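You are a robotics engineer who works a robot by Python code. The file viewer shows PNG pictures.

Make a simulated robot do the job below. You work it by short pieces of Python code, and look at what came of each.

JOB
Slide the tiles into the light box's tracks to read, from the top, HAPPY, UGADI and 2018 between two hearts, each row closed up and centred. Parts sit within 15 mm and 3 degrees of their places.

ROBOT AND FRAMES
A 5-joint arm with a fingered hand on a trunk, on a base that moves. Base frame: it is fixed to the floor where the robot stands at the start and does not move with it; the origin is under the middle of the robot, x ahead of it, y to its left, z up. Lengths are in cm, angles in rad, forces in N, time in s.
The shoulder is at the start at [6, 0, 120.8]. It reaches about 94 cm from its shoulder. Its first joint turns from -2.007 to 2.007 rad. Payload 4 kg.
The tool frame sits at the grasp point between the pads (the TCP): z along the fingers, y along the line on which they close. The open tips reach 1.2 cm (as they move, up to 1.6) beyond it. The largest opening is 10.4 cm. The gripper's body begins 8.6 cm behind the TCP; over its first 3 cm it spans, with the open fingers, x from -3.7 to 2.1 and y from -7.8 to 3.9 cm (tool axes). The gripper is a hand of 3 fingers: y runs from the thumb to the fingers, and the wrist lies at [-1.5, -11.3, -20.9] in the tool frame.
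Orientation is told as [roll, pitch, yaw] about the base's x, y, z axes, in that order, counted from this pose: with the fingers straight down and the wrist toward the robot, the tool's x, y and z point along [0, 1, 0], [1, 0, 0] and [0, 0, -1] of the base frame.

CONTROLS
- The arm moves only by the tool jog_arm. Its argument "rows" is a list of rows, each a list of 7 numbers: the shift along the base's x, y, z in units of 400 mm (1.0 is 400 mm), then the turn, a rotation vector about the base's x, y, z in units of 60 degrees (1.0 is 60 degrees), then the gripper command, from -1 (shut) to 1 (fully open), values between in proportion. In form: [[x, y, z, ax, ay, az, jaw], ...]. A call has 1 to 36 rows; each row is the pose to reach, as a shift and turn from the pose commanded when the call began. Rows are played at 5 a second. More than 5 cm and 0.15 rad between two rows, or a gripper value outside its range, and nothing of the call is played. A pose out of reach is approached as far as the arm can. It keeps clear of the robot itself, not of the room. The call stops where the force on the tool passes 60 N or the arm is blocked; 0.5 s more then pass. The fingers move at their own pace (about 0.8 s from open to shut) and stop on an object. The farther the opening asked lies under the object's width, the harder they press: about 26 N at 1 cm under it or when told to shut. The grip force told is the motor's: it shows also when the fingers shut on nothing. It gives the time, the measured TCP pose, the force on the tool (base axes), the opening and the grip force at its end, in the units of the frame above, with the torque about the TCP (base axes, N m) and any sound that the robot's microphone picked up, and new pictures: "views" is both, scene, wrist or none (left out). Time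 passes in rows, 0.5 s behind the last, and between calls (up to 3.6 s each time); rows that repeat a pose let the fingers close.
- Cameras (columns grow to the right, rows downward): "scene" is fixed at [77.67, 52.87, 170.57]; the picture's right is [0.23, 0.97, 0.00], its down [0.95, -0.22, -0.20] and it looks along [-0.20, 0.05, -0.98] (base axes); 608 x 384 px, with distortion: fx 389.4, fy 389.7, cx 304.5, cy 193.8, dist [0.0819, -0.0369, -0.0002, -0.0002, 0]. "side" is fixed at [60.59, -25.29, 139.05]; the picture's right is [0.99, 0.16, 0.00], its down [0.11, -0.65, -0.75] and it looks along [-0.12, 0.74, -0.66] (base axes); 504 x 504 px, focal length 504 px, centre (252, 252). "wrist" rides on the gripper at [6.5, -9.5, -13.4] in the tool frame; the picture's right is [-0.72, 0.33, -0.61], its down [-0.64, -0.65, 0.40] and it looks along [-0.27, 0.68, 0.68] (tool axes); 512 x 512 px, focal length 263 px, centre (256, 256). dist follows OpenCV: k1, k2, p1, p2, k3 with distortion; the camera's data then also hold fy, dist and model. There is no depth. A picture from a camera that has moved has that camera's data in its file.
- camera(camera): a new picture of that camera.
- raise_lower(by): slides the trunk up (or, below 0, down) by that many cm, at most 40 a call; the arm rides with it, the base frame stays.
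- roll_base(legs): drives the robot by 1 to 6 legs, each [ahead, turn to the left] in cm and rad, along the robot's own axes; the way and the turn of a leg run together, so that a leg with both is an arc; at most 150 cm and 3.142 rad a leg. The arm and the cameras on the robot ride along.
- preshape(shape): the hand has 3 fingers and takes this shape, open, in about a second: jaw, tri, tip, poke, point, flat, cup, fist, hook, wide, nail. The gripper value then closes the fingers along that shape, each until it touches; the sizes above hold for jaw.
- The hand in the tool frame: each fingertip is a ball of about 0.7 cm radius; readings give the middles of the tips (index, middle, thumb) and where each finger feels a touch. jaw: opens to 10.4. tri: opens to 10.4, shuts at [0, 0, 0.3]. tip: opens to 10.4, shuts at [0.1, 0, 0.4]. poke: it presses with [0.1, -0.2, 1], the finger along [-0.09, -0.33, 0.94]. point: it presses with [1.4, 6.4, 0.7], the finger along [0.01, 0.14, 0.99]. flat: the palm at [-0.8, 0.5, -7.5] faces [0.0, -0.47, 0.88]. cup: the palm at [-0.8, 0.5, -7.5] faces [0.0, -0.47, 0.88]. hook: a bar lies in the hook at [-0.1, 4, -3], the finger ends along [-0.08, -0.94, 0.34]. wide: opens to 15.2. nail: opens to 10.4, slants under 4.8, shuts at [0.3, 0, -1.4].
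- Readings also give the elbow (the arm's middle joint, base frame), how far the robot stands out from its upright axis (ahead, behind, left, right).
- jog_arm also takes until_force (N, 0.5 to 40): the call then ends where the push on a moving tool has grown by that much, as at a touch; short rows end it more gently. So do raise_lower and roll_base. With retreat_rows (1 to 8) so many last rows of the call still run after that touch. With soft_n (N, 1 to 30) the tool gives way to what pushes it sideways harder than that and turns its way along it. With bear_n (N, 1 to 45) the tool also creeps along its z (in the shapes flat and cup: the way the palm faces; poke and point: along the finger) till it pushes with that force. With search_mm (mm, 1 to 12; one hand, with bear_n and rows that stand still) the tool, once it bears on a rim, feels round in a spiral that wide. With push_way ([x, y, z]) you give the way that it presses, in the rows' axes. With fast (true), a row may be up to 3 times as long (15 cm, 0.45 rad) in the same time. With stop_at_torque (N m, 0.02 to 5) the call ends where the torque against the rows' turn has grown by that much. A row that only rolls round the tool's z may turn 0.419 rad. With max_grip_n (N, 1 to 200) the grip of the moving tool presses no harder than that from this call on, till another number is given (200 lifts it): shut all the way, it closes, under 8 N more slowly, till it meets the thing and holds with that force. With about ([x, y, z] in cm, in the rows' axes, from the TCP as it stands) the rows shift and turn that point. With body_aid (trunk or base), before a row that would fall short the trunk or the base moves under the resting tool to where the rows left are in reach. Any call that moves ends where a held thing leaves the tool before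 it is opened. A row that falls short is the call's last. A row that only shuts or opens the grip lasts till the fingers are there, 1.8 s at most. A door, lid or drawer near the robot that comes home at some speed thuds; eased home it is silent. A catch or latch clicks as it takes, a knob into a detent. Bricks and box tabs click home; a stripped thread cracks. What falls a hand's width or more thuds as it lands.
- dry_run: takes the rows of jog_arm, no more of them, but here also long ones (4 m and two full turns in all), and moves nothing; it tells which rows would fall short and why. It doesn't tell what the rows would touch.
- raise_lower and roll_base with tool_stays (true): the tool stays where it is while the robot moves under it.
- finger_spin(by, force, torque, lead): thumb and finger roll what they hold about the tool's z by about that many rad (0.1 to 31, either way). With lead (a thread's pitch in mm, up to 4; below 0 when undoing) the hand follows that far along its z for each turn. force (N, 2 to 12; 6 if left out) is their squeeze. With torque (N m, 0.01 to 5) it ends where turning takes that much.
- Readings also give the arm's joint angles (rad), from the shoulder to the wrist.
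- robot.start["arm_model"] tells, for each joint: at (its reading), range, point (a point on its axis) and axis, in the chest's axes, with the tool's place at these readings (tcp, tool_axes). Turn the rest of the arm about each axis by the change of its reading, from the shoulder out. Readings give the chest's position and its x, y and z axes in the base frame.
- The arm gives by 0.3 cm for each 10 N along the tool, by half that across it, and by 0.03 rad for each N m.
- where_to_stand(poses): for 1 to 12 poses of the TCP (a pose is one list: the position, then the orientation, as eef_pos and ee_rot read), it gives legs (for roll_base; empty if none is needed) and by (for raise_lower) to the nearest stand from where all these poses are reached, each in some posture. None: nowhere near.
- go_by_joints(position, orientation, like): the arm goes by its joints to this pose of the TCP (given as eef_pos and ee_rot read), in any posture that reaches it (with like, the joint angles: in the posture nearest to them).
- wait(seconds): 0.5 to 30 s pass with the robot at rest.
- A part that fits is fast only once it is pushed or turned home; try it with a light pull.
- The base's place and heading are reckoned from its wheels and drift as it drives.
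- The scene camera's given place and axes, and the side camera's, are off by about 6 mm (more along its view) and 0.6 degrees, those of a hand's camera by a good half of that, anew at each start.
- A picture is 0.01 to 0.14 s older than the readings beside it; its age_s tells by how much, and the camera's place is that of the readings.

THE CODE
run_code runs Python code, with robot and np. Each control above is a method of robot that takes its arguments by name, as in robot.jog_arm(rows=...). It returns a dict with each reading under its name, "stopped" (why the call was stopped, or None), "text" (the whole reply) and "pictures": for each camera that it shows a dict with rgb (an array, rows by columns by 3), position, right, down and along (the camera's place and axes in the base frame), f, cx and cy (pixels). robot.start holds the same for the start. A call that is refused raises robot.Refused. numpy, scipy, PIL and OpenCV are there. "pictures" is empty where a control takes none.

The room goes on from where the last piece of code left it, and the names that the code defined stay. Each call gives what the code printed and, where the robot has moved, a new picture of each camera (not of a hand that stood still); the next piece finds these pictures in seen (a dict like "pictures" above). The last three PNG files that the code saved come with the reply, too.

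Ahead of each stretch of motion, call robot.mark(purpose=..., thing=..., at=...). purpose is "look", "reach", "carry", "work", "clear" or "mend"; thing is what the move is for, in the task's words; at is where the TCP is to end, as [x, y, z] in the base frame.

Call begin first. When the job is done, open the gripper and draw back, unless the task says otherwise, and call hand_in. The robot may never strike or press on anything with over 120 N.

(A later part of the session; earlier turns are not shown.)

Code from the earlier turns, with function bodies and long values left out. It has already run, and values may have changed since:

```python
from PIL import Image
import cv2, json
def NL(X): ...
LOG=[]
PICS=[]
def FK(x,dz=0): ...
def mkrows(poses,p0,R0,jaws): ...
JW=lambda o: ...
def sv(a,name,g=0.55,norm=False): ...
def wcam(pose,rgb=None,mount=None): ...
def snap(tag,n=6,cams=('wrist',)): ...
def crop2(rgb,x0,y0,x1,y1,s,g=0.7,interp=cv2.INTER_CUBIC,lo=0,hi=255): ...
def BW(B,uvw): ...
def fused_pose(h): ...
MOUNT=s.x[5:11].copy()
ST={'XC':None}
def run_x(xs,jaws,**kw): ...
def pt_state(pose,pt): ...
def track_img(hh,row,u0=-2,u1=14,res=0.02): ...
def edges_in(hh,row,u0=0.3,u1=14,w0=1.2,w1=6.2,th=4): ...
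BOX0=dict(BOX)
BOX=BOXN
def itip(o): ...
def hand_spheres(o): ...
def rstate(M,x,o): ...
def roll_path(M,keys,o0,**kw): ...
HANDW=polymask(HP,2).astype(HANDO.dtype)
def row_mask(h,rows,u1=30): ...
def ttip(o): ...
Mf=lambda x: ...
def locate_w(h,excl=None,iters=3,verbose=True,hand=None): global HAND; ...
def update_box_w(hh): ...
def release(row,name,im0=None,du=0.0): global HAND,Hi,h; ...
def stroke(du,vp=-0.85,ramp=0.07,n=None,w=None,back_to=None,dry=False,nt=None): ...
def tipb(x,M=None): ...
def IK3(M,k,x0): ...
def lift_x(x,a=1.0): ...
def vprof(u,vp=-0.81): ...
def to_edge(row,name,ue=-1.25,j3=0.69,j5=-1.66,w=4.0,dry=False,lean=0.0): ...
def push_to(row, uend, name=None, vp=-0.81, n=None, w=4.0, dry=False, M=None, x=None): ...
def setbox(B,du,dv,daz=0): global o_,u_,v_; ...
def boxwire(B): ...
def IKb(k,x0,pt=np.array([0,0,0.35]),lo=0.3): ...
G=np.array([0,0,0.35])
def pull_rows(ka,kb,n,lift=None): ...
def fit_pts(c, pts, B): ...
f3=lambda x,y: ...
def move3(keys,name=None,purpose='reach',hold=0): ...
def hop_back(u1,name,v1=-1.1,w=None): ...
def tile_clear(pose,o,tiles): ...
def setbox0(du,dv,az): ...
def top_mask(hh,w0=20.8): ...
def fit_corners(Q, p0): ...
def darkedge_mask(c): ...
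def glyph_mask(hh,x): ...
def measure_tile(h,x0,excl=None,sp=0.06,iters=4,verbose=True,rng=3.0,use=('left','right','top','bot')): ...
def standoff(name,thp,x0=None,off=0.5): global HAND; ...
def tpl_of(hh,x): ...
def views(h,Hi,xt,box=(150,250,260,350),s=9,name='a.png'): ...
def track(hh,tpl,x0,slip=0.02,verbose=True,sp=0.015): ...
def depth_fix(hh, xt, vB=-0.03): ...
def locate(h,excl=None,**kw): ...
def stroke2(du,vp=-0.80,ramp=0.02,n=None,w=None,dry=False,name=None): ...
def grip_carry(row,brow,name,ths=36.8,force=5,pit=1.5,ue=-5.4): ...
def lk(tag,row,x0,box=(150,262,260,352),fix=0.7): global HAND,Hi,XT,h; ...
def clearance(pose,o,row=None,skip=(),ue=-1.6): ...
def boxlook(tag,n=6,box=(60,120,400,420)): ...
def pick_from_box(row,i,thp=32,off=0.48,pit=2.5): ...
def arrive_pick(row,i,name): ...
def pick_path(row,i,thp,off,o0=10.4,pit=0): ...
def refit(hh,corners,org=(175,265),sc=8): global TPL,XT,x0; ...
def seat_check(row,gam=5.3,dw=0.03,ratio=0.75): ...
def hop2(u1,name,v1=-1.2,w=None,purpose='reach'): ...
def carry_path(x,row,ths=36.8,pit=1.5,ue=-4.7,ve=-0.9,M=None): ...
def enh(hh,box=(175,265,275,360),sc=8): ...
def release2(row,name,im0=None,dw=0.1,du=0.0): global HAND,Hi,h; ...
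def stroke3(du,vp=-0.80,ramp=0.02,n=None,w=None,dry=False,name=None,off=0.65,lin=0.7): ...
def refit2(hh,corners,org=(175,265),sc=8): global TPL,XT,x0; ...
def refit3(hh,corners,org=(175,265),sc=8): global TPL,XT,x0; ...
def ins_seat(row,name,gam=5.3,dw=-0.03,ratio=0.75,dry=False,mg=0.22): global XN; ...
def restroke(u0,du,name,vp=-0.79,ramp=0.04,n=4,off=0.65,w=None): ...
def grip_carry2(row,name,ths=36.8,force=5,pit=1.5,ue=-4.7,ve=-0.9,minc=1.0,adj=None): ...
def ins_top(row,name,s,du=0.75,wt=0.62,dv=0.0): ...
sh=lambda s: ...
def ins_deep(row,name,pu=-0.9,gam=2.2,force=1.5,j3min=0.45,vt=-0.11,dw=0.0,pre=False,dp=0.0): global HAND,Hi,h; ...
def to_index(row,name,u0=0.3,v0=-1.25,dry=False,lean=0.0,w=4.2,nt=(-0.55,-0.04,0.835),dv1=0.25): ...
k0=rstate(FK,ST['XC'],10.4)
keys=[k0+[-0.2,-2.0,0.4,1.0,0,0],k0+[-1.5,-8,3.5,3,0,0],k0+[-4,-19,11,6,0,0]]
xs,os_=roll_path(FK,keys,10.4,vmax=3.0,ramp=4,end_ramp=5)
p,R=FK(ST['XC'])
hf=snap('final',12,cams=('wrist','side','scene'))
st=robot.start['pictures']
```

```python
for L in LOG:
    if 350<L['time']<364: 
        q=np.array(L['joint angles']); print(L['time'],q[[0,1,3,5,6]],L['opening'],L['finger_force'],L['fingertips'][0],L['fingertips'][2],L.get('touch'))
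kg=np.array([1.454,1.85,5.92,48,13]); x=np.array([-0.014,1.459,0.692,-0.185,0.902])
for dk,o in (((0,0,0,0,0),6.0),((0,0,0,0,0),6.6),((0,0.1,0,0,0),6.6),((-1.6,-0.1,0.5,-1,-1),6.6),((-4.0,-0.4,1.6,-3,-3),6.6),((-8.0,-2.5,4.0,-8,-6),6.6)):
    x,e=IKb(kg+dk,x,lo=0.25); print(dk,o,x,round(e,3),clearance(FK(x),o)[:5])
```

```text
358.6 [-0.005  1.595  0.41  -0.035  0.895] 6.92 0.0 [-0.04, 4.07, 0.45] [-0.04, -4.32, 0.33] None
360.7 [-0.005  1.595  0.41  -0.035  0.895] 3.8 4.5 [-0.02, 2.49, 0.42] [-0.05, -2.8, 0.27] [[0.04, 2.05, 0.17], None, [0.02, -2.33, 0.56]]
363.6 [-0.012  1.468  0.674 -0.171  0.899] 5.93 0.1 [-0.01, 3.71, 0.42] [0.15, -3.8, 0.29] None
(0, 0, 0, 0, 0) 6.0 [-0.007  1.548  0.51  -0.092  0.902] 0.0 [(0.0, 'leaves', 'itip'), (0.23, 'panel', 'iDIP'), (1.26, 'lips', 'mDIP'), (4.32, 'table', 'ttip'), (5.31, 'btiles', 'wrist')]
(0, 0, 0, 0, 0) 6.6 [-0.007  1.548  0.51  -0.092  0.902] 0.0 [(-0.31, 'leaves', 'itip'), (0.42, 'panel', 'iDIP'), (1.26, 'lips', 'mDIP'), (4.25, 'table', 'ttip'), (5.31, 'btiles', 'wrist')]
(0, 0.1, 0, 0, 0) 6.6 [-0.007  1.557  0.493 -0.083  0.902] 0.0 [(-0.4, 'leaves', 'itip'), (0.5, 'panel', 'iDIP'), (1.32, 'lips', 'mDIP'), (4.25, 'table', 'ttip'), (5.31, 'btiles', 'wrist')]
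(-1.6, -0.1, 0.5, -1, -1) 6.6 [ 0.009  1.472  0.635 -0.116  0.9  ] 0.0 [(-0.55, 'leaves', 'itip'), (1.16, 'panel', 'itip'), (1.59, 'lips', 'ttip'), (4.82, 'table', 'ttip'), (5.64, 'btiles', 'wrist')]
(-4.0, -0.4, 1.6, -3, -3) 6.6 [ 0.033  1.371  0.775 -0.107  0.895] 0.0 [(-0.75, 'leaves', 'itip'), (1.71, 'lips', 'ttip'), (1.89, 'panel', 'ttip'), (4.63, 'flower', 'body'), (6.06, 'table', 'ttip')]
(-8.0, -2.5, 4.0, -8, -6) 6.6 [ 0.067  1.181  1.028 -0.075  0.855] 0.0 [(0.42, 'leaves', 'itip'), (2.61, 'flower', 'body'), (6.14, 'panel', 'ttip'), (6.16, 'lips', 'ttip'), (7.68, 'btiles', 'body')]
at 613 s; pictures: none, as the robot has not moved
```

```python
print(set(hand_spheres(6)[2]))
kg=np.array([1.45,1.92,5.92,48,13]); x=np.array([0.06,1.18,1.03,-0.07,0.85]); tail=[]
for dk,o in (((-7.0,-2.6,4.0,-8,-6),7.0),((-4.0,-0.4,1.6,-3,-3),6.9),((-1.7,-0.05,0.5,-1,-1),6.8),((0,0,0,0,0),6.8)):
    x,e=IKb(kg+dk,x,lo=0.25); assert e<0.01; tail.append(rstate(FK,x,o))
k0=rstate(FK,ST['XC'],10.4); print(k0); print(np.array(tail))
keys=[np.array([-1.0,-15.5,25,36,-58,9.0]),np.array([-6.5,-7.0,17,34,5,7.5])]+tail
xs,os_=roll_path(FK,keys,10.4,vmax=3.0,ramp=3,end_ramp=9)
for x,o in zip(xs,os_): print(x,round(o,1),rstate(FK,x,o)[:3],[c for c in clearance(FK(x),o) if c[1] not in('btiles',)][:3])
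p,R=FK(ST['XC']); print(len(xs),robot.dry_run(rows=mkrows([FK(x) for x in xs],p,R,[JW(o) for o in os_]))['text'])
```

```text
{'wrist', 'ttip', 'tMCP', 'mDIP', 'mtip', 'body', 'body2', 'mmid', 'iDIP', 'cam', 'iPIP', 'tIP', 'tbase', 'mPIP', 'iprox', 'iMCP', 'itip'}
[  5.207 -20.442  28.981  36.137 -97.041  10.4  ]
[[-6.742  3.355 10.487 32.272 48.983  7.   ]
 [-3.761  5.457  8.295 26.852 51.305  6.9  ]
 [-1.384  5.746  7.325 24.06  51.573  6.8  ]
 [ 0.369  5.794  6.895 22.666 51.69   6.8  ]]
[-0.225  0.46   1.647  0.094 -1.672] 10.3 [  4.975 -20.292  28.869] [(16.12, 'ganesha', 'itip'), (20.27, 'lips', 'itip'), (20.48, 'panel', 'itip')]
[-0.212  0.463  1.655  0.084 -1.608] 10.2 [  4.288 -19.839  28.529] [(15.78, 'ganesha', 'itip'), (19.74, 'lips', 'itip'), (19.95, 'panel', 'itip')]
[-0.191  0.468  1.667  0.065 -1.501] 10.0 [  3.176 -19.076  27.941] [(15.19, 'ganesha', 'itip'), (18.83, 'lips', 'itip'), (19.05, 'panel', 'itip')]
[-0.168  0.481  1.676  0.044 -1.371] 9.7 [  1.907 -18.139  27.199] [(14.46, 'ganesha', 'itip'), (17.73, 'lips', 'itip'), (17.94, 'panel', 'itip')]
[-0.147  0.497  1.68   0.023 -1.24 ] 9.4 [  0.736 -17.187  26.422] [(13.82, 'ganesha', 'itip'), (16.61, 'lips', 'itip'), (16.83, 'panel', 'itip')]
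[-0.126  0.516  1.679  0.004 -1.109] 9.2 [ -0.318 -16.217  25.611] [(13.28, 'ganesha', 'itip'), (15.48, 'lips', 'itip'), (15.7, 'panel', 'itip')]
[-0.108  0.539  1.674 -0.014 -0.976] 8.9 [ -1.242 -15.231  24.766] [(12.84, 'ganesha', 'itip'), (14.4, 'lips', 'itip'), (14.62, 'panel', 'itip')]
[-0.09   0.563  1.668 -0.034 -0.843] 8.7 [ -2.134 -14.269  23.88 ] [(12.51, 'ganesha', 'itip'), (13.43, 'lips', 'itip'), (13.65, 'panel', 'itip')]
[-0.073  0.589  1.661 -0.057 -0.709] 8.5 [ -3.011 -13.327  22.959] [(12.31, 'ganesha', 'itip'), (12.59, 'lips', 'itip'), (12.81, 'panel', 'itip')]
[-0.056  0.616  1.653 -0.08  -0.575] 8.3 [ -3.853 -12.383  22.006] [(11.87, 'lips', 'itip'), (12.09, 'panel', 'itip'), (12.26, 'ganesha', 'itip')]
[-0.04   0.646  1.641 -0.102 -0.44 ] 8.1 [ -4.636 -11.416  21.026] [(11.24, 'lips', 'itip'), (11.44, 'panel', 'itip'), (12.36, 'ganesha', 'itip')]
[-0.025  0.679  1.625 -0.124 -0.304] 7.9 [ -5.334 -10.404  20.018] [(10.7, 'lips', 'itip'), (10.81, 'panel', 'itip'), (12.51, 'flower', 'mPIP')]
[-0.012  0.716  1.601 -0.143 -0.168] 7.8 [-5.915 -9.321 18.984] [(10.15, 'panel', 'itip'), (10.24, 'lips', 'itip'), (11.29, 'flower', 'mPIP')]
[ 0.     0.758  1.568 -0.157 -0.03 ] 7.6 [-6.331 -8.13  17.922] [(9.41, 'panel', 'itip'), (9.62, 'lips', 'itip'), (10.18, 'flower', 'mPIP')]
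[ 0.009  0.807  1.52  -0.164  0.109] 7.5 [-6.511 -6.781 16.833] [(8.5, 'lips', 'itip'), (8.51, 'panel', 'itip'), (9.22, 'flower', 'mPIP')]
[ 0.018  0.859  1.461 -0.161  0.249] 7.4 [-6.575 -5.297 15.824] [(7.44, 'lips', 'itip'), (7.55, 'panel', 'itip'), (8.42, 'flower', 'iPIP')]
[ 0.026  0.914  1.393 -0.15   0.389] 7.3 [-6.627 -3.718 14.879] [(6.6, 'lips', 'itip'), (6.71, 'panel', 'itip'), (7.13, 'flower', 'iPIP')]
[ 0.034  0.973  1.313 -0.133  0.529] 7.2 [-6.671 -2.023 13.921] [(5.72, 'leaves', 'itip'), (5.79, 'flower', 'body'), (6.05, 'lips', 'itip')]
[ 0.042  1.042  1.217 -0.109  0.669] 7.1 [-6.708 -0.152 12.86 ] [(3.88, 'leaves', 'itip'), (4.12, 'flower', 'body'), (5.86, 'panel', 'itip')]
[ 0.05   1.128  1.094 -0.079  0.8  ] 7.1 [-6.735  1.968 11.54 ] [(1.8, 'leaves', 'itip'), (2.87, 'flower', 'body'), (5.89, 'panel', 'itip')]
[ 0.056  1.223  0.962 -0.061  0.867] 7.0 [-6.545  3.861 10.049] [(-0.01, 'leaves', 'itip'), (2.62, 'flower', 'body'), (4.93, 'lips', 'ttip')]
[ 0.045  1.31   0.852 -0.084  0.887] 6.9 [-5.101  4.956  9.01 ] [(-0.75, 'leaves', 'itip'), (2.97, 'lips', 'ttip'), (3.14, 'panel', 'ttip')]
[ 0.032  1.382  0.759 -0.106  0.896] 6.9 [-3.594  5.492  8.208] [(-0.75, 'leaves', 'itip'), (1.66, 'lips', 'ttip'), (1.83, 'panel', 'ttip')]
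[ 0.019  1.44   0.679 -0.113  0.899] 6.8 [-2.234  5.686  7.614] [(-0.75, 'leaves', 'itip'), (1.3, 'panel', 'ttip'), (1.43, 'lips', 'ttip')]
[ 0.008  1.487  0.61  -0.11   0.9  ] 6.8 [-1.117  5.757  7.246] [(-0.75, 'leaves', 'itip'), (1.2, 'panel', 'ttip'), (1.65, 'lips', 'ttip')]
[-0.     1.522  0.552 -0.1    0.901] 6.8 [-0.298  5.785  7.034] [(-0.61, 'leaves', 'itip'), (1.0, 'panel', 'iDIP'), (1.83, 'lips', 'ttip')]
[-0.005  1.546  0.513 -0.09   0.902] 6.8 [0.201 5.793 6.927] [(-0.51, 'leaves', 'itip'), (0.65, 'panel', 'iDIP'), (1.44, 'lips', 'mDIP')]
[-0.007  1.554  0.498 -0.086  0.902] 6.8 [0.369 5.794 6.895] [(-0.48, 'leaves', 'itip'), (0.55, 'panel', 'iDIP'), (1.31, 'lips', 'mDIP')]
28 every row is in reach
fingertips at the last pose, as now bent (base frame): [[78.7, 87.8, 58.0], [73.2, 82.0, 59.1], [67.6, 84.9, 55.3]]
at 615 s; pictures: scene, wrist, side
```

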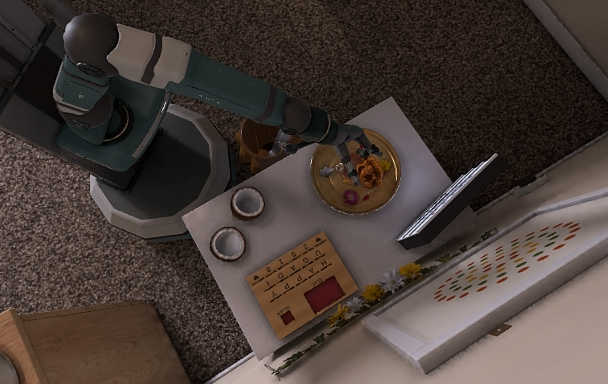

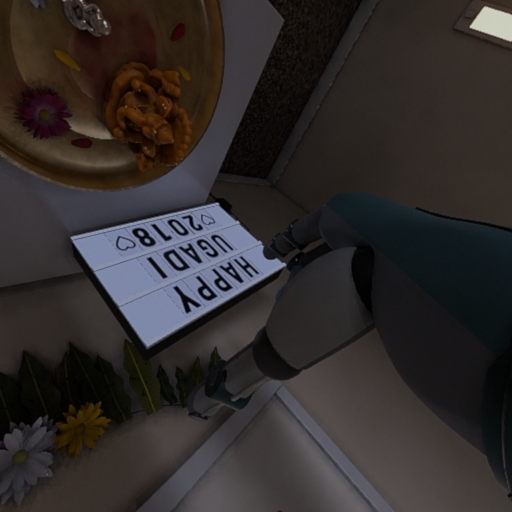

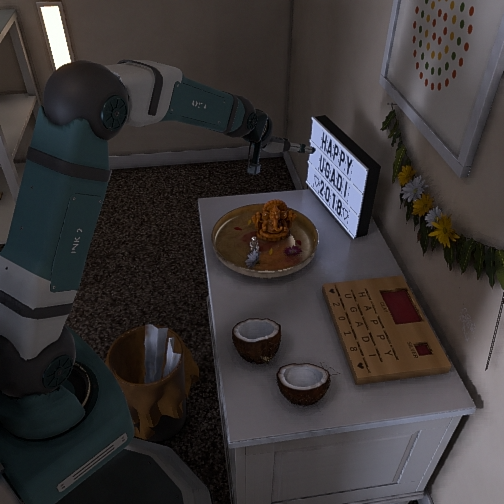

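```python
Nmax=max(NL(FK(x)[0]+FK(x)[1]@itip(o))[0] for x,o in zip(xs,os_)); print('index N max',Nmax); assert Nmax<101.5
robot.mark(purpose='mend',thing='light box',at=[float(v) for v in FK(xs[-1])[0]])
run_x(xs,[JW(o) for o in os_],max_grip_n=5)
hb=boxlook('box regrip')
```

```text
index N max 100.7494909360513
t 621.5 stop None F [-0.3, 0.8, 0.1] T [-0.03, -0.01, 0.03] open 6.87 0.0 tips [[0.03, 4.19, 0.35], [-0.85, -0.45, -4.71], [-0.03, -4.18, 0.3]] {}
G [  1.371   2.018   5.906  47.404  12.685 -15.09 ] F [0.843 0.138 0.1  ]
at 621 s; pictures: scene, wrist, side, a.png
```

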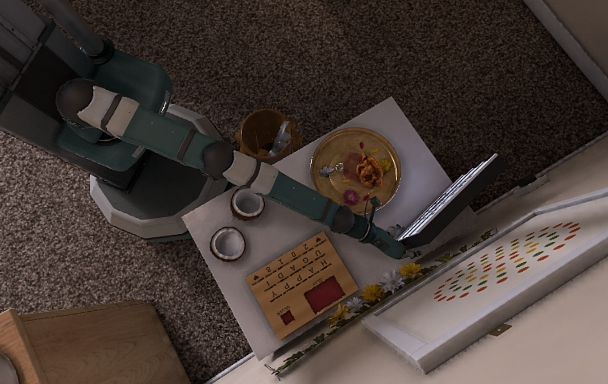

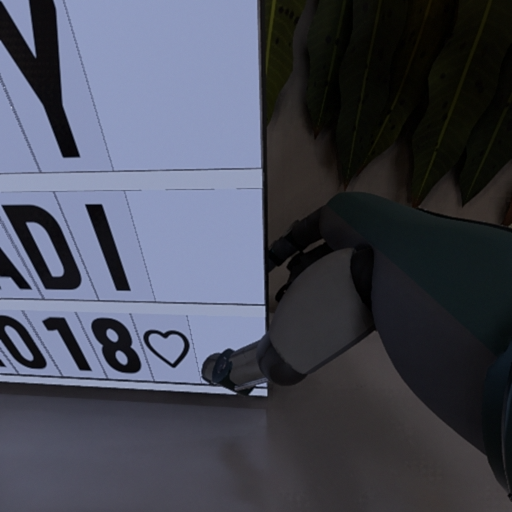

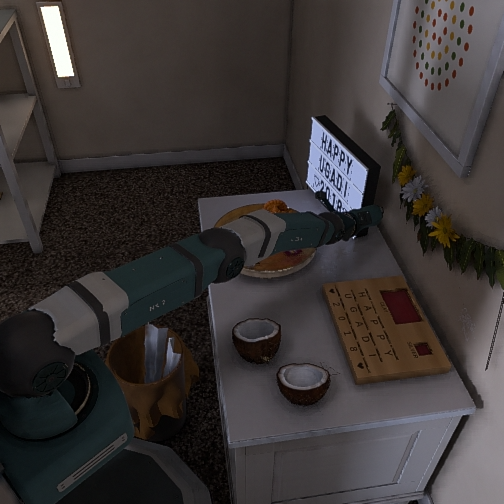

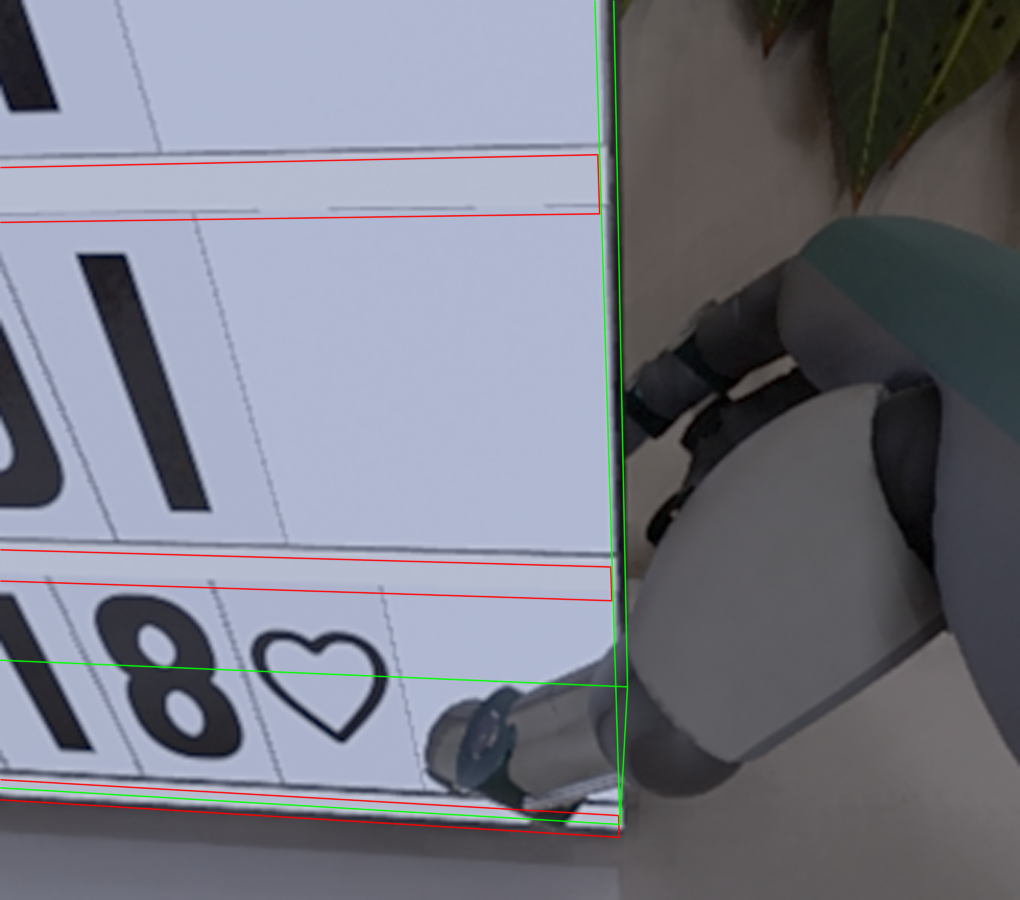

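```python
x=ST['XC']; run_x([x]*4,[JW(4.6),-1,-1,-1],max_grip_n=5)
hb=boxlook('box pinched')
```

```text
t 623.8 stop None F [2.0, -0.5, 0.1] T [-0.05, 0.01, 0.01] open 3.67 5.0 tips [[-0.05, 2.48, 0.38], [-0.82, -0.46, -5.37], [-0.1, -2.85, 0.33]] {'mean force': [0.18, -0.1, 0.21], 'touch': [[-0.01, 2.1, 0.26], None, [0.06, -2.18, 0.52]]}
G [  1.355   2.007   5.906  47.426  12.629 -15.12 ] F [-0.176  0.106  0.21 ]
 touch [0.753 3.955 6.417]
 touch [2.066 0.012 5.36 ]
at 624 s; pictures: scene, wrist, side, a.png
```

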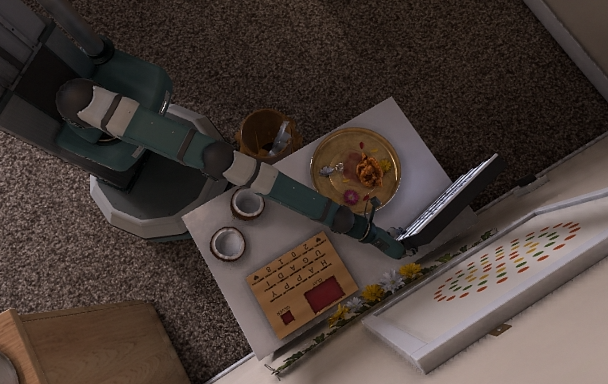

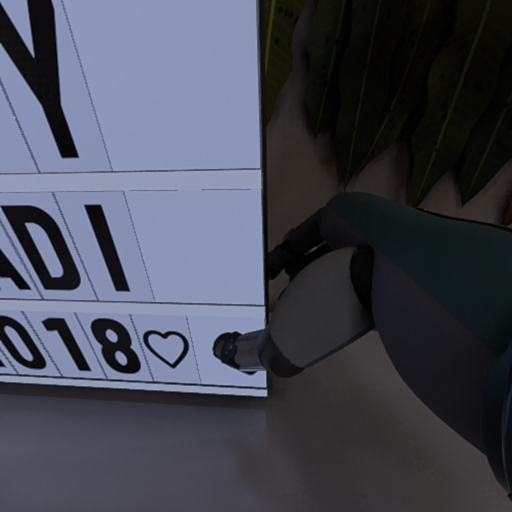

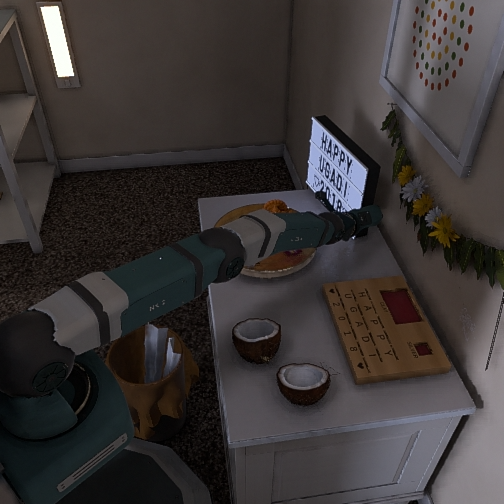

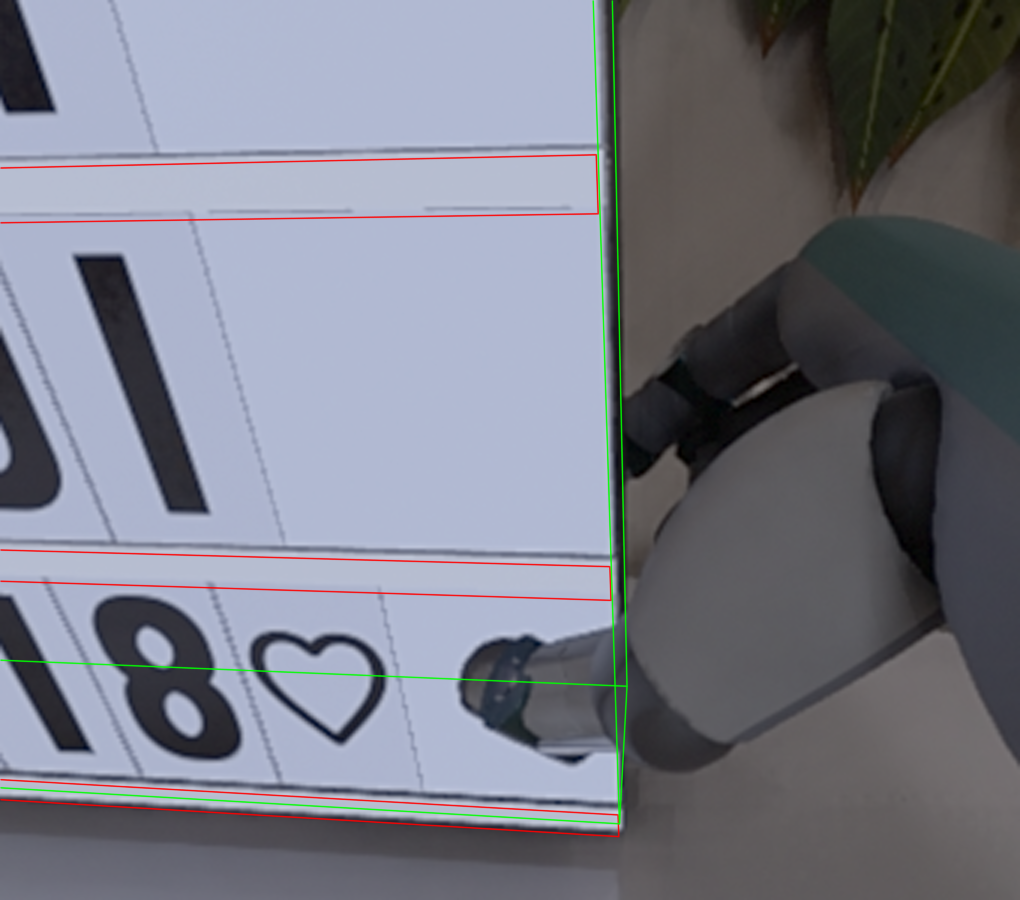

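```python
ka=pt_state(FK(ST['XC']),G)[:5]; kb=ka+[0.05,-1.85,0.03,0,0]
xs=pull_rows(ka,kb,7)
robot.mark(purpose='mend',thing='light box',at=[float(v) for v in FK(xs[-1])[0]])
run_x(xs+[xs[-1]]*3,[-1]*9+[JW(6.2)],max_grip_n=5)
setbox0(-0.05,0.42,26.35)
hb=boxlook('box squared',box=(0,60,400,440))
hf2=snap('sq',6,cams=('scene','side'))
for cam,bx in (('scene',(370,130,520,270)),):
    a=st[cam]['rgb']; b=hf2['cams'][cam]['rgb']; x0_,y0_,x1_,y1_=bx
    f=lambda im:cv2.resize((255*(np.clip(np.asarray(im,float)[y0_:y1_,x0_:x1_],0,255)/255)**0.7).astype(np.uint8),None,fx=5,fy=5,interpolation=cv2.INTER_CUBIC)
    Image.fromarray(np.hstack([f(a),f(b)])).save('cmp_'+cam+'.png')
```

```text
t 626.8 stop None F [0.3, -1.0, 0.3] T [0.02, 0.01, -0.01] open 6.36 0.1 tips [[0.01, 3.84, 0.4], [-0.85, -0.38, -4.69], [0.0, -3.85, 0.3]] {'mean force': [0.55, -0.23, 0.13]}
G [  1.355   1.766   5.827  47.504  12.783 -11.134] F [-0.45   0.391  0.13 ]
at 627 s; pictures: scene, wrist, side, a.png, cmp_scene.png
```

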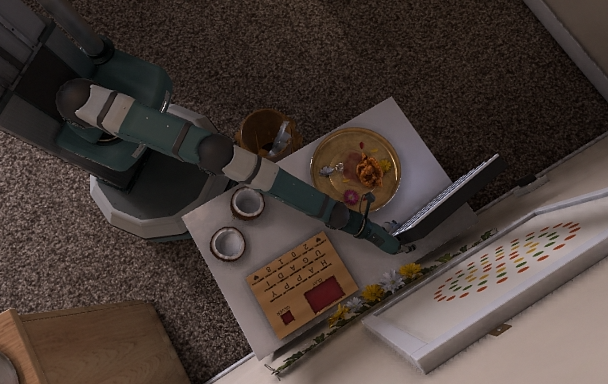

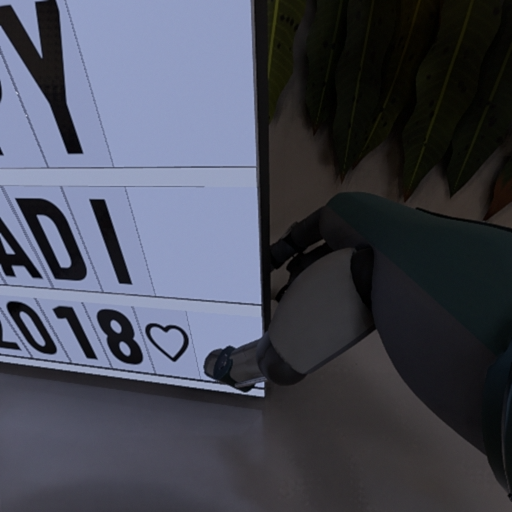

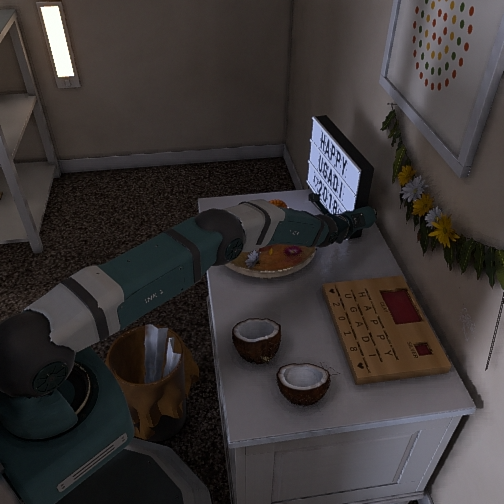

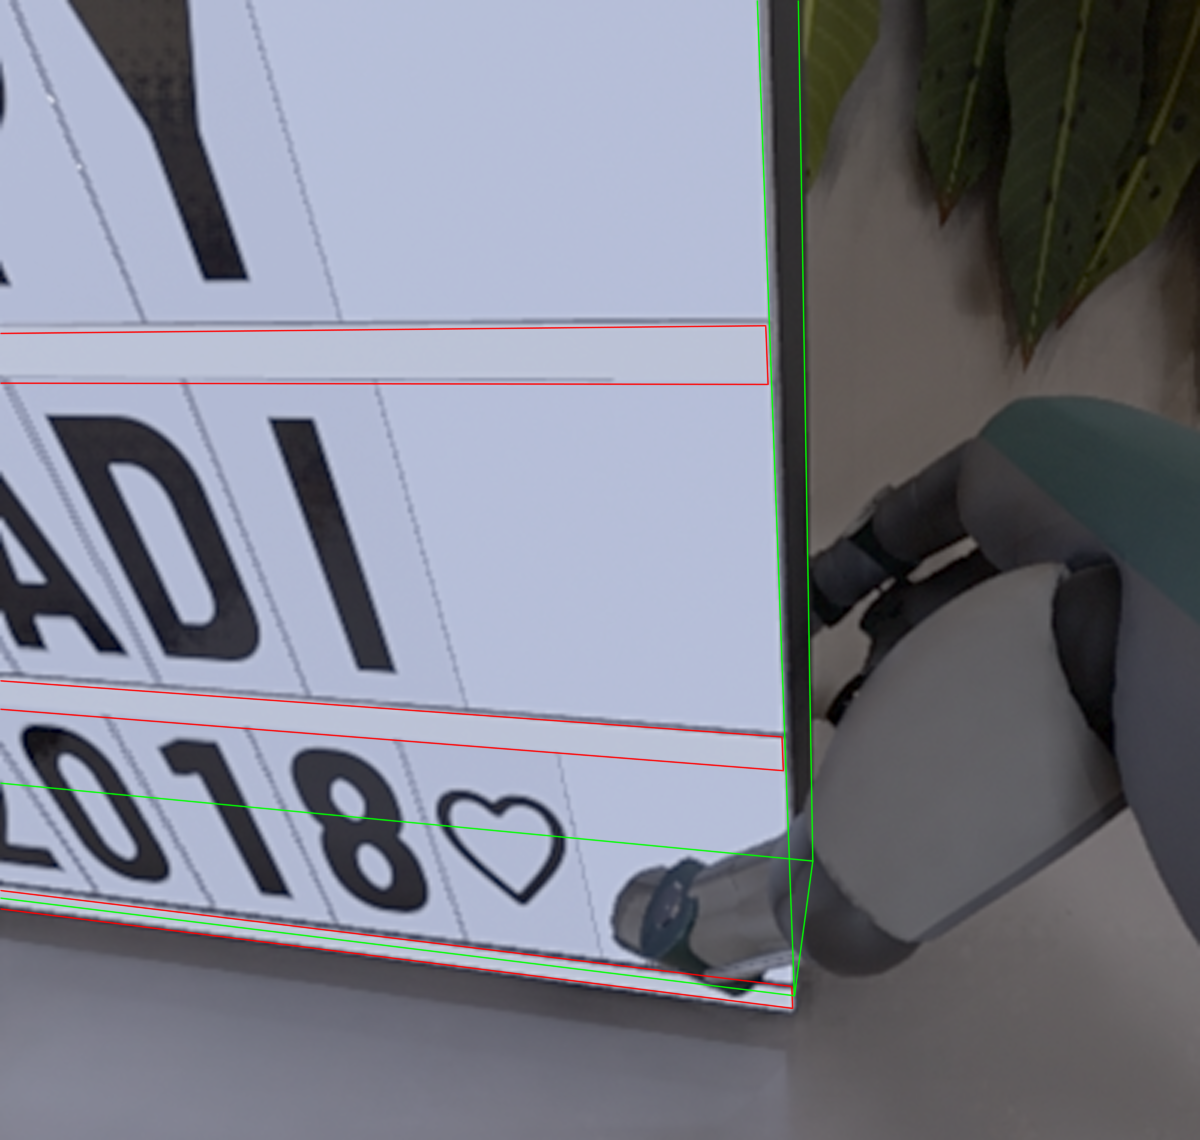

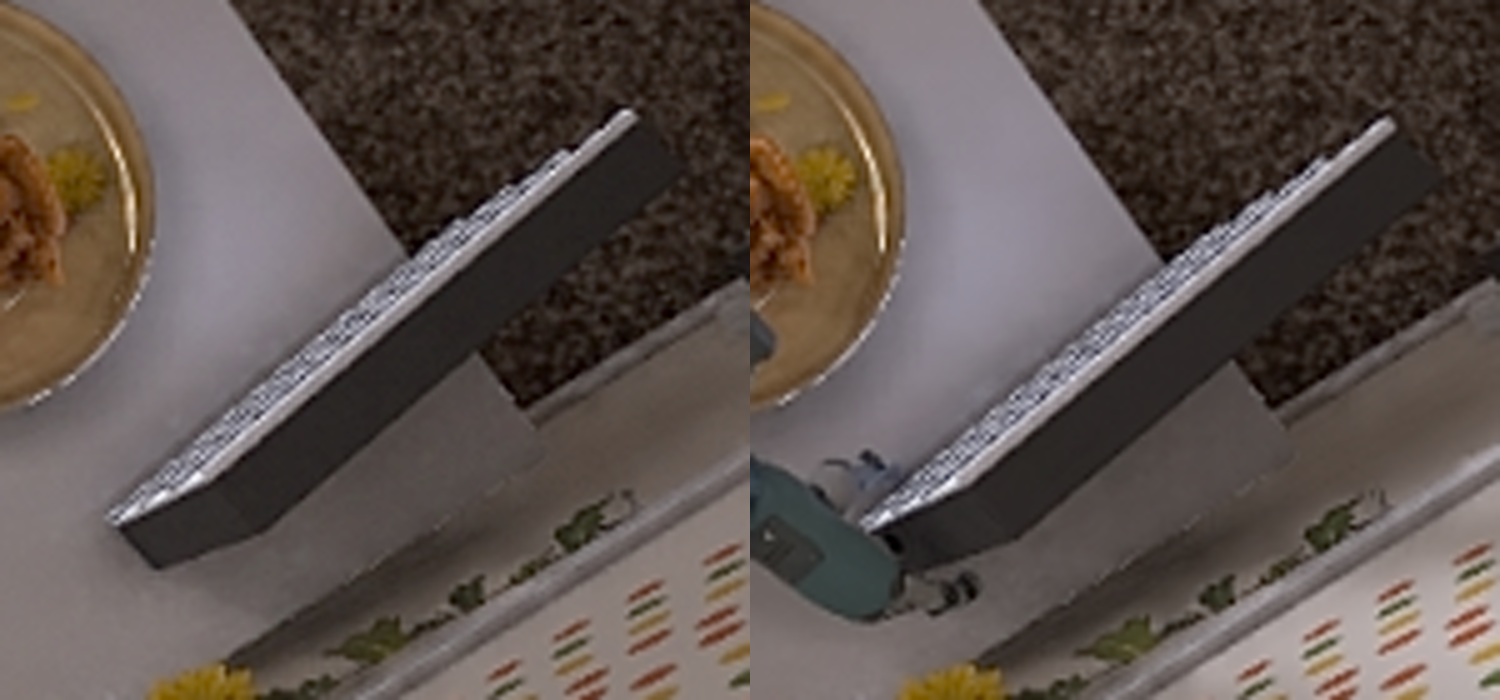

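```python
k0=pt_state(FK(ST['XC']),G)[:5]; keys=[]; x=ST['XC']
for dk,o in (((-1.6,0.0,0.5,-1,-1),6.6),((-4.0,-0.3,1.6,-3,-3),7.0),((-7.0,-3.0,4.5,-7,-6),8.2),((-8.5,-10.0,11.0,-12,-9),10.0),((-8.5,-17.0,17.0,-14,-10),10.4)):
    x,e=IKb(k0+dk,x); assert e<0.01; keys.append(rstate(FK,x,o))
xs,os_=roll_path(FK,keys,6.2,vmax=3.0,ramp=4,end_ramp=5)
cl=[[c for c in clearance(FK(x),o) if c[1] not in('btiles',)] for x,o in zip(xs,os_)]
for x,o,c in zip(xs,os_,cl): print(x,round(o,1),pt_state(FK(x),G)[:3],c[:3])
print([c for c in clearance(FK(ST['XC']),6.2)][:3])
```

```text
[-0.012  1.43   0.746 -0.205  0.902] 6.3 [1.074 1.748 6.047] [(0.47, 'panel', 'iDIP'), (1.53, 'leaves', 'itip'), (1.67, 'lips', 'mDIP')]
[-0.002  1.393  0.801 -0.206  0.9  ] 6.6 [0.009 1.746 6.386] [(0.98, 'panel', 'itip'), (1.23, 'leaves', 'itip'), (1.65, 'lips', 'ttip')]
[ 0.015  1.33   0.888 -0.198  0.898] 6.8 [-1.711  1.564  7.085] [(1.0, 'leaves', 'itip'), (1.66, 'lips', 'ttip'), (1.73, 'panel', 'ttip')]
[ 0.033  1.236  1.008 -0.175  0.889] 7.4 [-3.792  0.836  8.419] [(1.12, 'leaves', 'itip'), (3.41, 'lips', 'ttip'), (3.58, 'panel', 'ttip')]
[ 0.041  1.123  1.153 -0.16   0.874] 8.1 [-5.416 -0.961 10.144] [(2.26, 'leaves', 'itip'), (4.48, 'flower', 'body'), (5.64, 'panel', 'itip')]
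[ 0.038  1.021  1.269 -0.135  0.858] 8.8 [-6.165 -3.018 12.159] [(3.79, 'leaves', 'itip'), (4.86, 'flower', 'iMCP'), (6.4, 'panel', 'itip')]
[ 0.032  0.927  1.371 -0.112  0.843] 9.4 [-6.681 -5.177 14.152] [(5.51, 'leaves', 'itip'), (5.75, 'flower', 'iprox'), (6.89, 'panel', 'itip')]
[ 0.023  0.838  1.461 -0.09   0.83 ] 9.9 [-7.003 -7.377 16.141] [(6.79, 'flower', 'iPIP'), (7.32, 'panel', 'itip'), (7.38, 'leaves', 'itip')]
[ 0.011  0.755  1.541 -0.069  0.819] 10.1 [-7.129 -9.559 18.166] [(8.01, 'panel', 'itip'), (8.28, 'flower', 'iDIP'), (8.37, 'lips', 'itip')]
[-0.002  0.682  1.606 -0.048  0.812] 10.3 [ -7.192 -11.561  19.953] [(8.91, 'lips', 'itip'), (8.98, 'panel', 'itip'), (9.77, 'flower', 'itip')]
[-0.012  0.627  1.655 -0.035  0.807] 10.4 [ -7.186 -13.161  21.295] [(9.76, 'lips', 'itip'), (9.92, 'panel', 'itip'), (11.02, 'ganesha', 'ttip')]
[-0.021  0.588  1.69  -0.027  0.804] 10.4 [ -7.138 -14.325  22.225] [(10.5, 'lips', 'itip'), (10.67, 'panel', 'itip'), (11.82, 'ganesha', 'ttip')]
[-0.027  0.565  1.71  -0.024  0.802] 10.4 [ -7.087 -15.032  22.77 ] [(10.99, 'lips', 'itip'), (11.17, 'panel', 'itip'), (12.32, 'ganesha', 'ttip')]
[-0.029  0.558  1.717 -0.023  0.802] 10.4 [ -7.066 -15.269  22.95 ] [(11.17, 'lips', 'itip'), (11.34, 'panel', 'itip'), (12.49, 'ganesha', 'ttip')]
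[(0.21, 'panel', 'iDIP'), (1.38, 'lips', 'mDIP'), (1.65, 'leaves', 'itip')]
at 627 s; pictures: none, as the robot has not moved
```

```python
robot.mark(purpose='clear',thing='light box',at=[float(v) for v in FK(xs[-1])[0]])
run_x(xs,[JW(o) for o in os_])
hf=snap('final2',10,cams=('wrist','side','scene'))
HAND=HANDW
try:
    Hf=locate_w(hf,row_mask(hf,[0,1,2]))
except Exception as e:
    print('locate',e); hf['wi']=wcam(fused_pose(hf),hf['w']['rgb'],MOUNT)
sv(np.vstack([track_img(hf,r_,-2,32) for r_ in (2,1,0)]),'b.png')
for cam,bx in (('side',(180,90,504,450)),):
    a=st[cam]['rgb']; b=hf['cams'][cam]['rgb']; x0_,y0_,x1_,y1_=bx
    f=lambda im:cv2.resize((255*(np.clip(np.asarray(im,float)[y0_:y1_,x0_:x1_],0,255)/255)**0.7).astype(np.uint8),None,fx=2.4,fy=2.4,interpolation=cv2.INTER_CUBIC)
    Image.fromarray(np.hstack([f(a),f(b)])).save('cmp_'+cam+'.png')
```

```text
t 630.0 stop None F [-0.5, 0.5, 0.5] T [0.0, 0.01, -0.02] open 9.19 0.0 tips [[0.01, 5.74, 0.28], [-0.85, -0.38, -4.69], [0.07, -5.93, 0.19]] {}
locate_w: tip [-7.79  -9.613 23.466] (edges only -9.4 ) img-fused [-0.038 -0.23   0.263] dz 0.18 rot [-0.047 -0.382  0.34 ] rms 4.3 n 17
at 633 s; pictures: scene, wrist, side, b.png, cmp_side.png
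```

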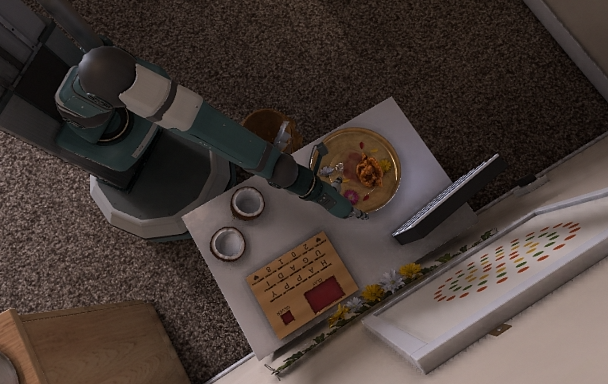

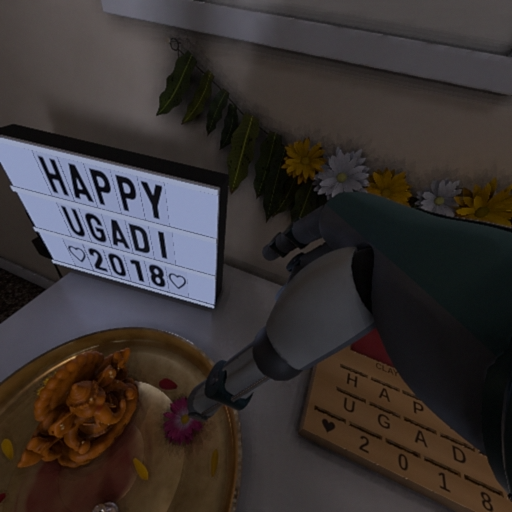

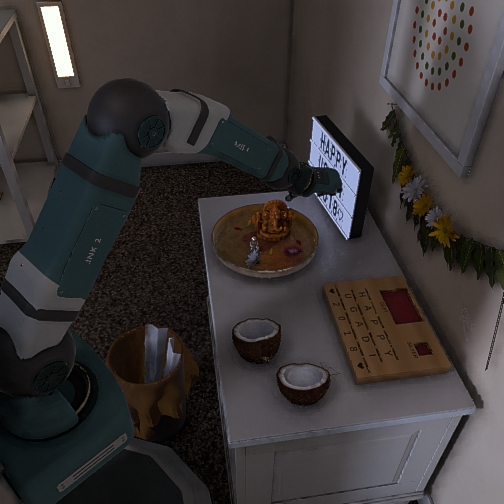

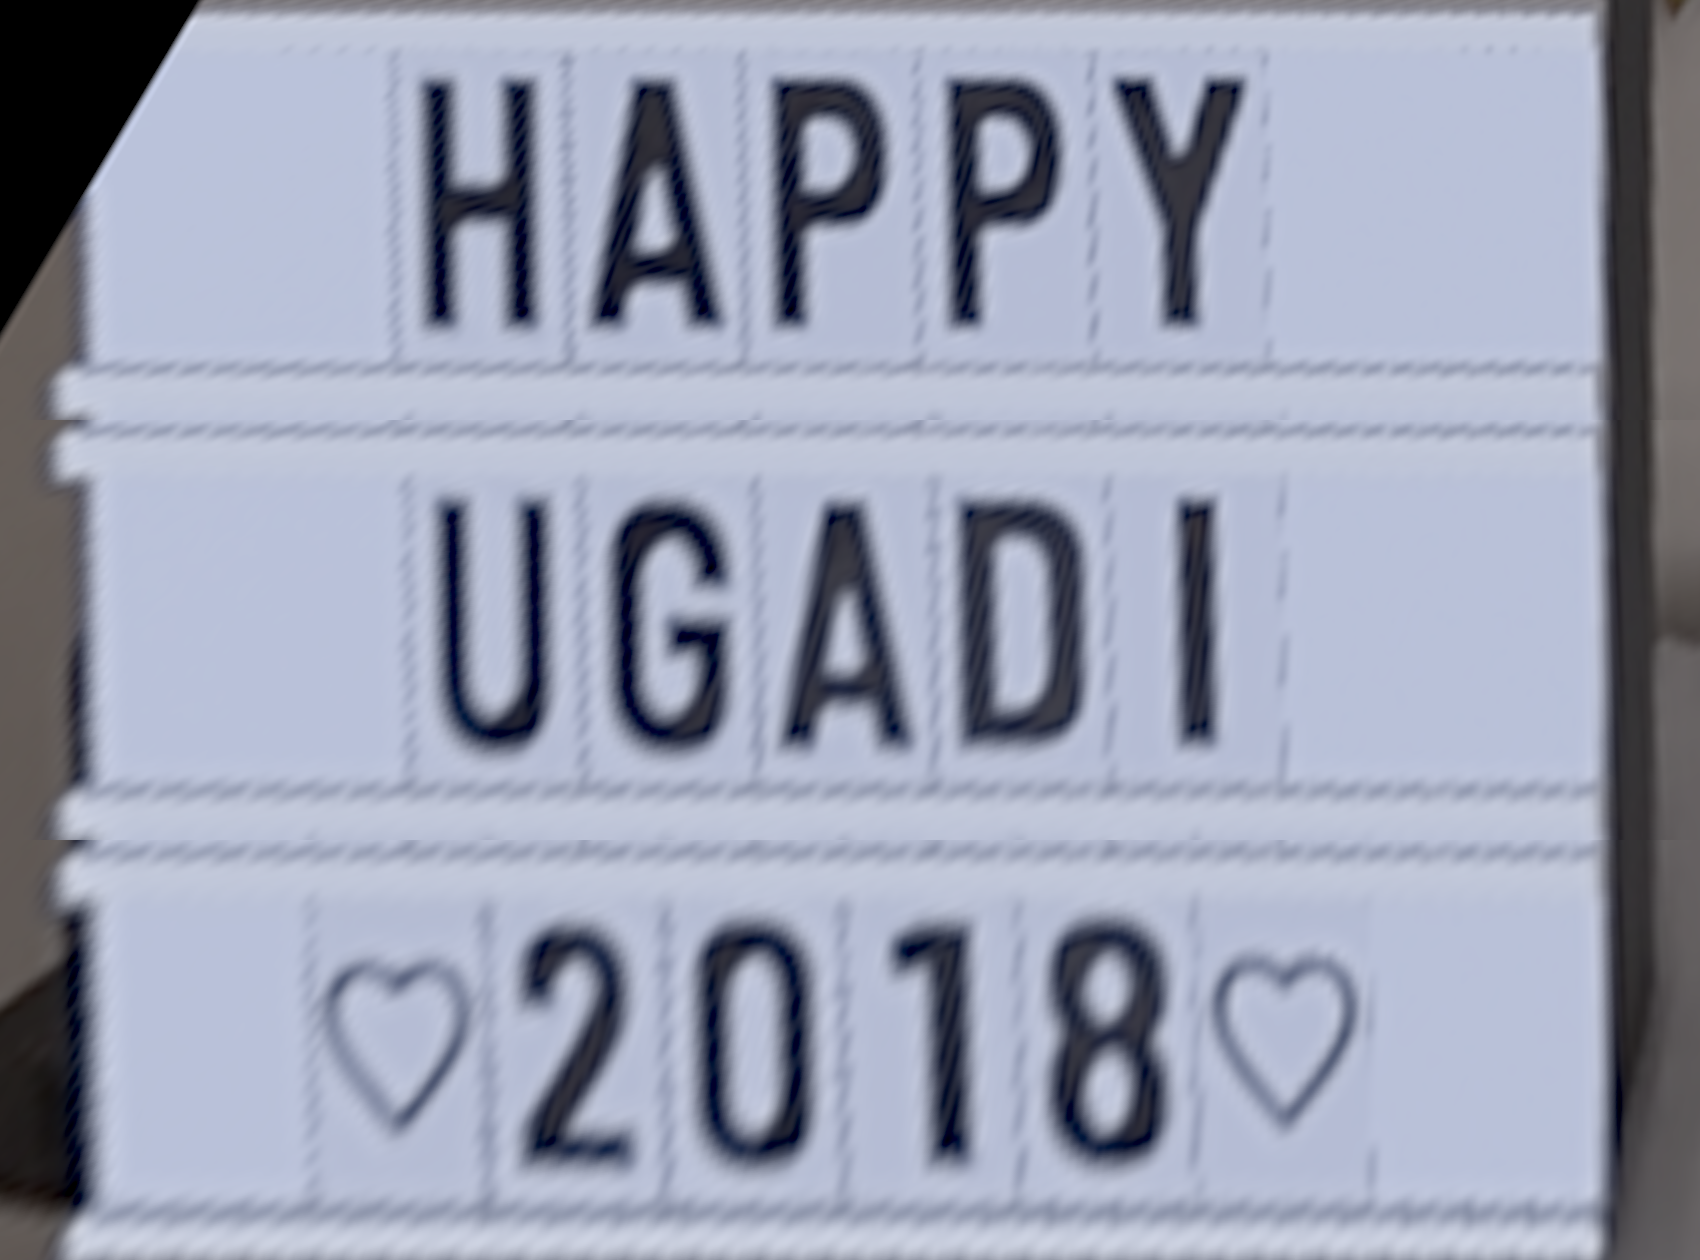

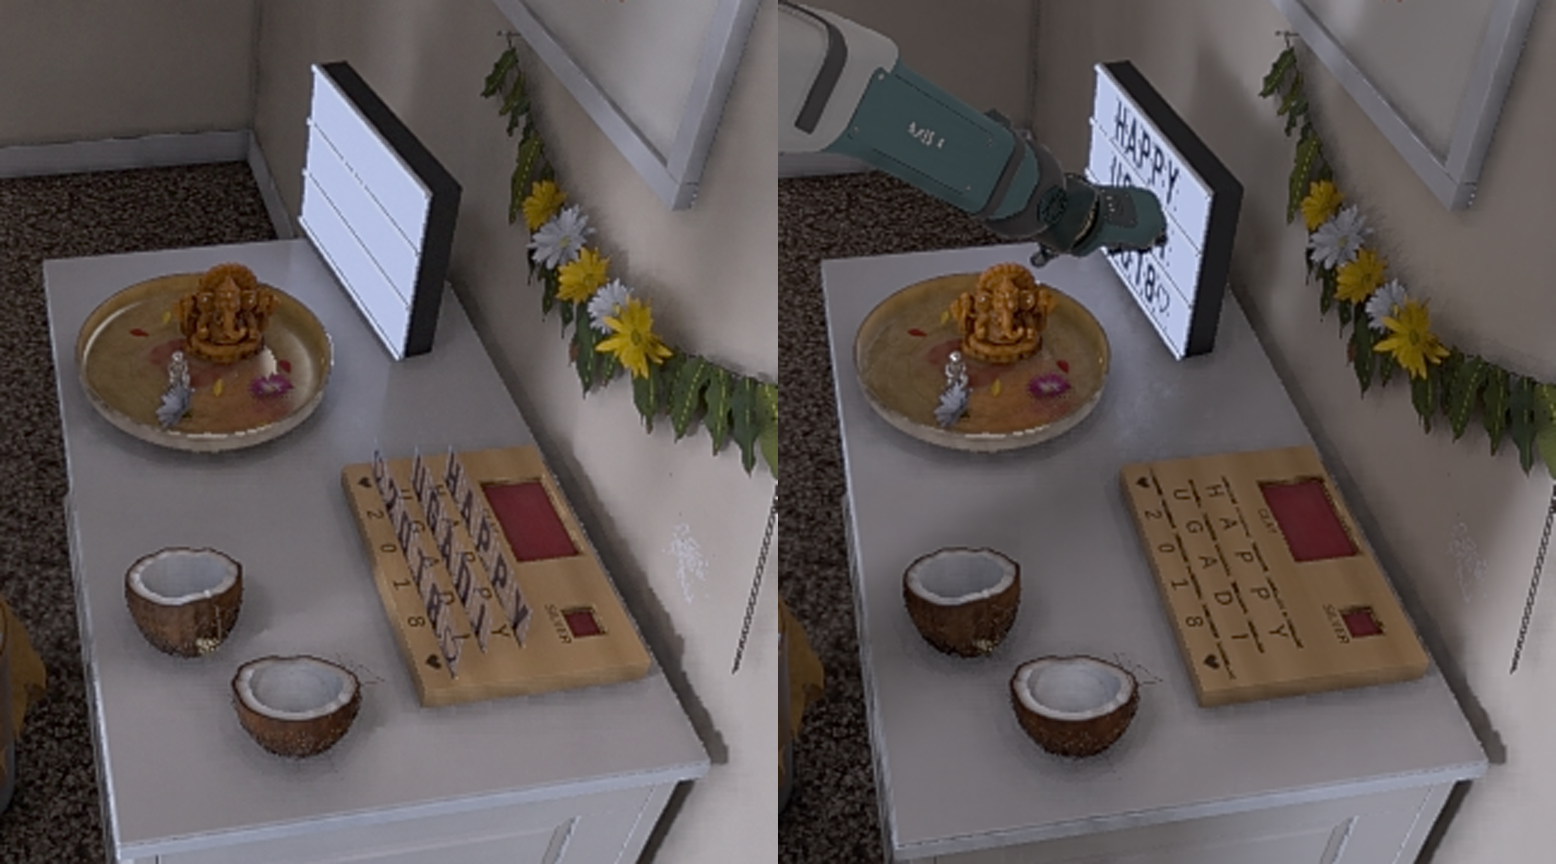

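Request:
hand_in()

```text
Handed in.
```

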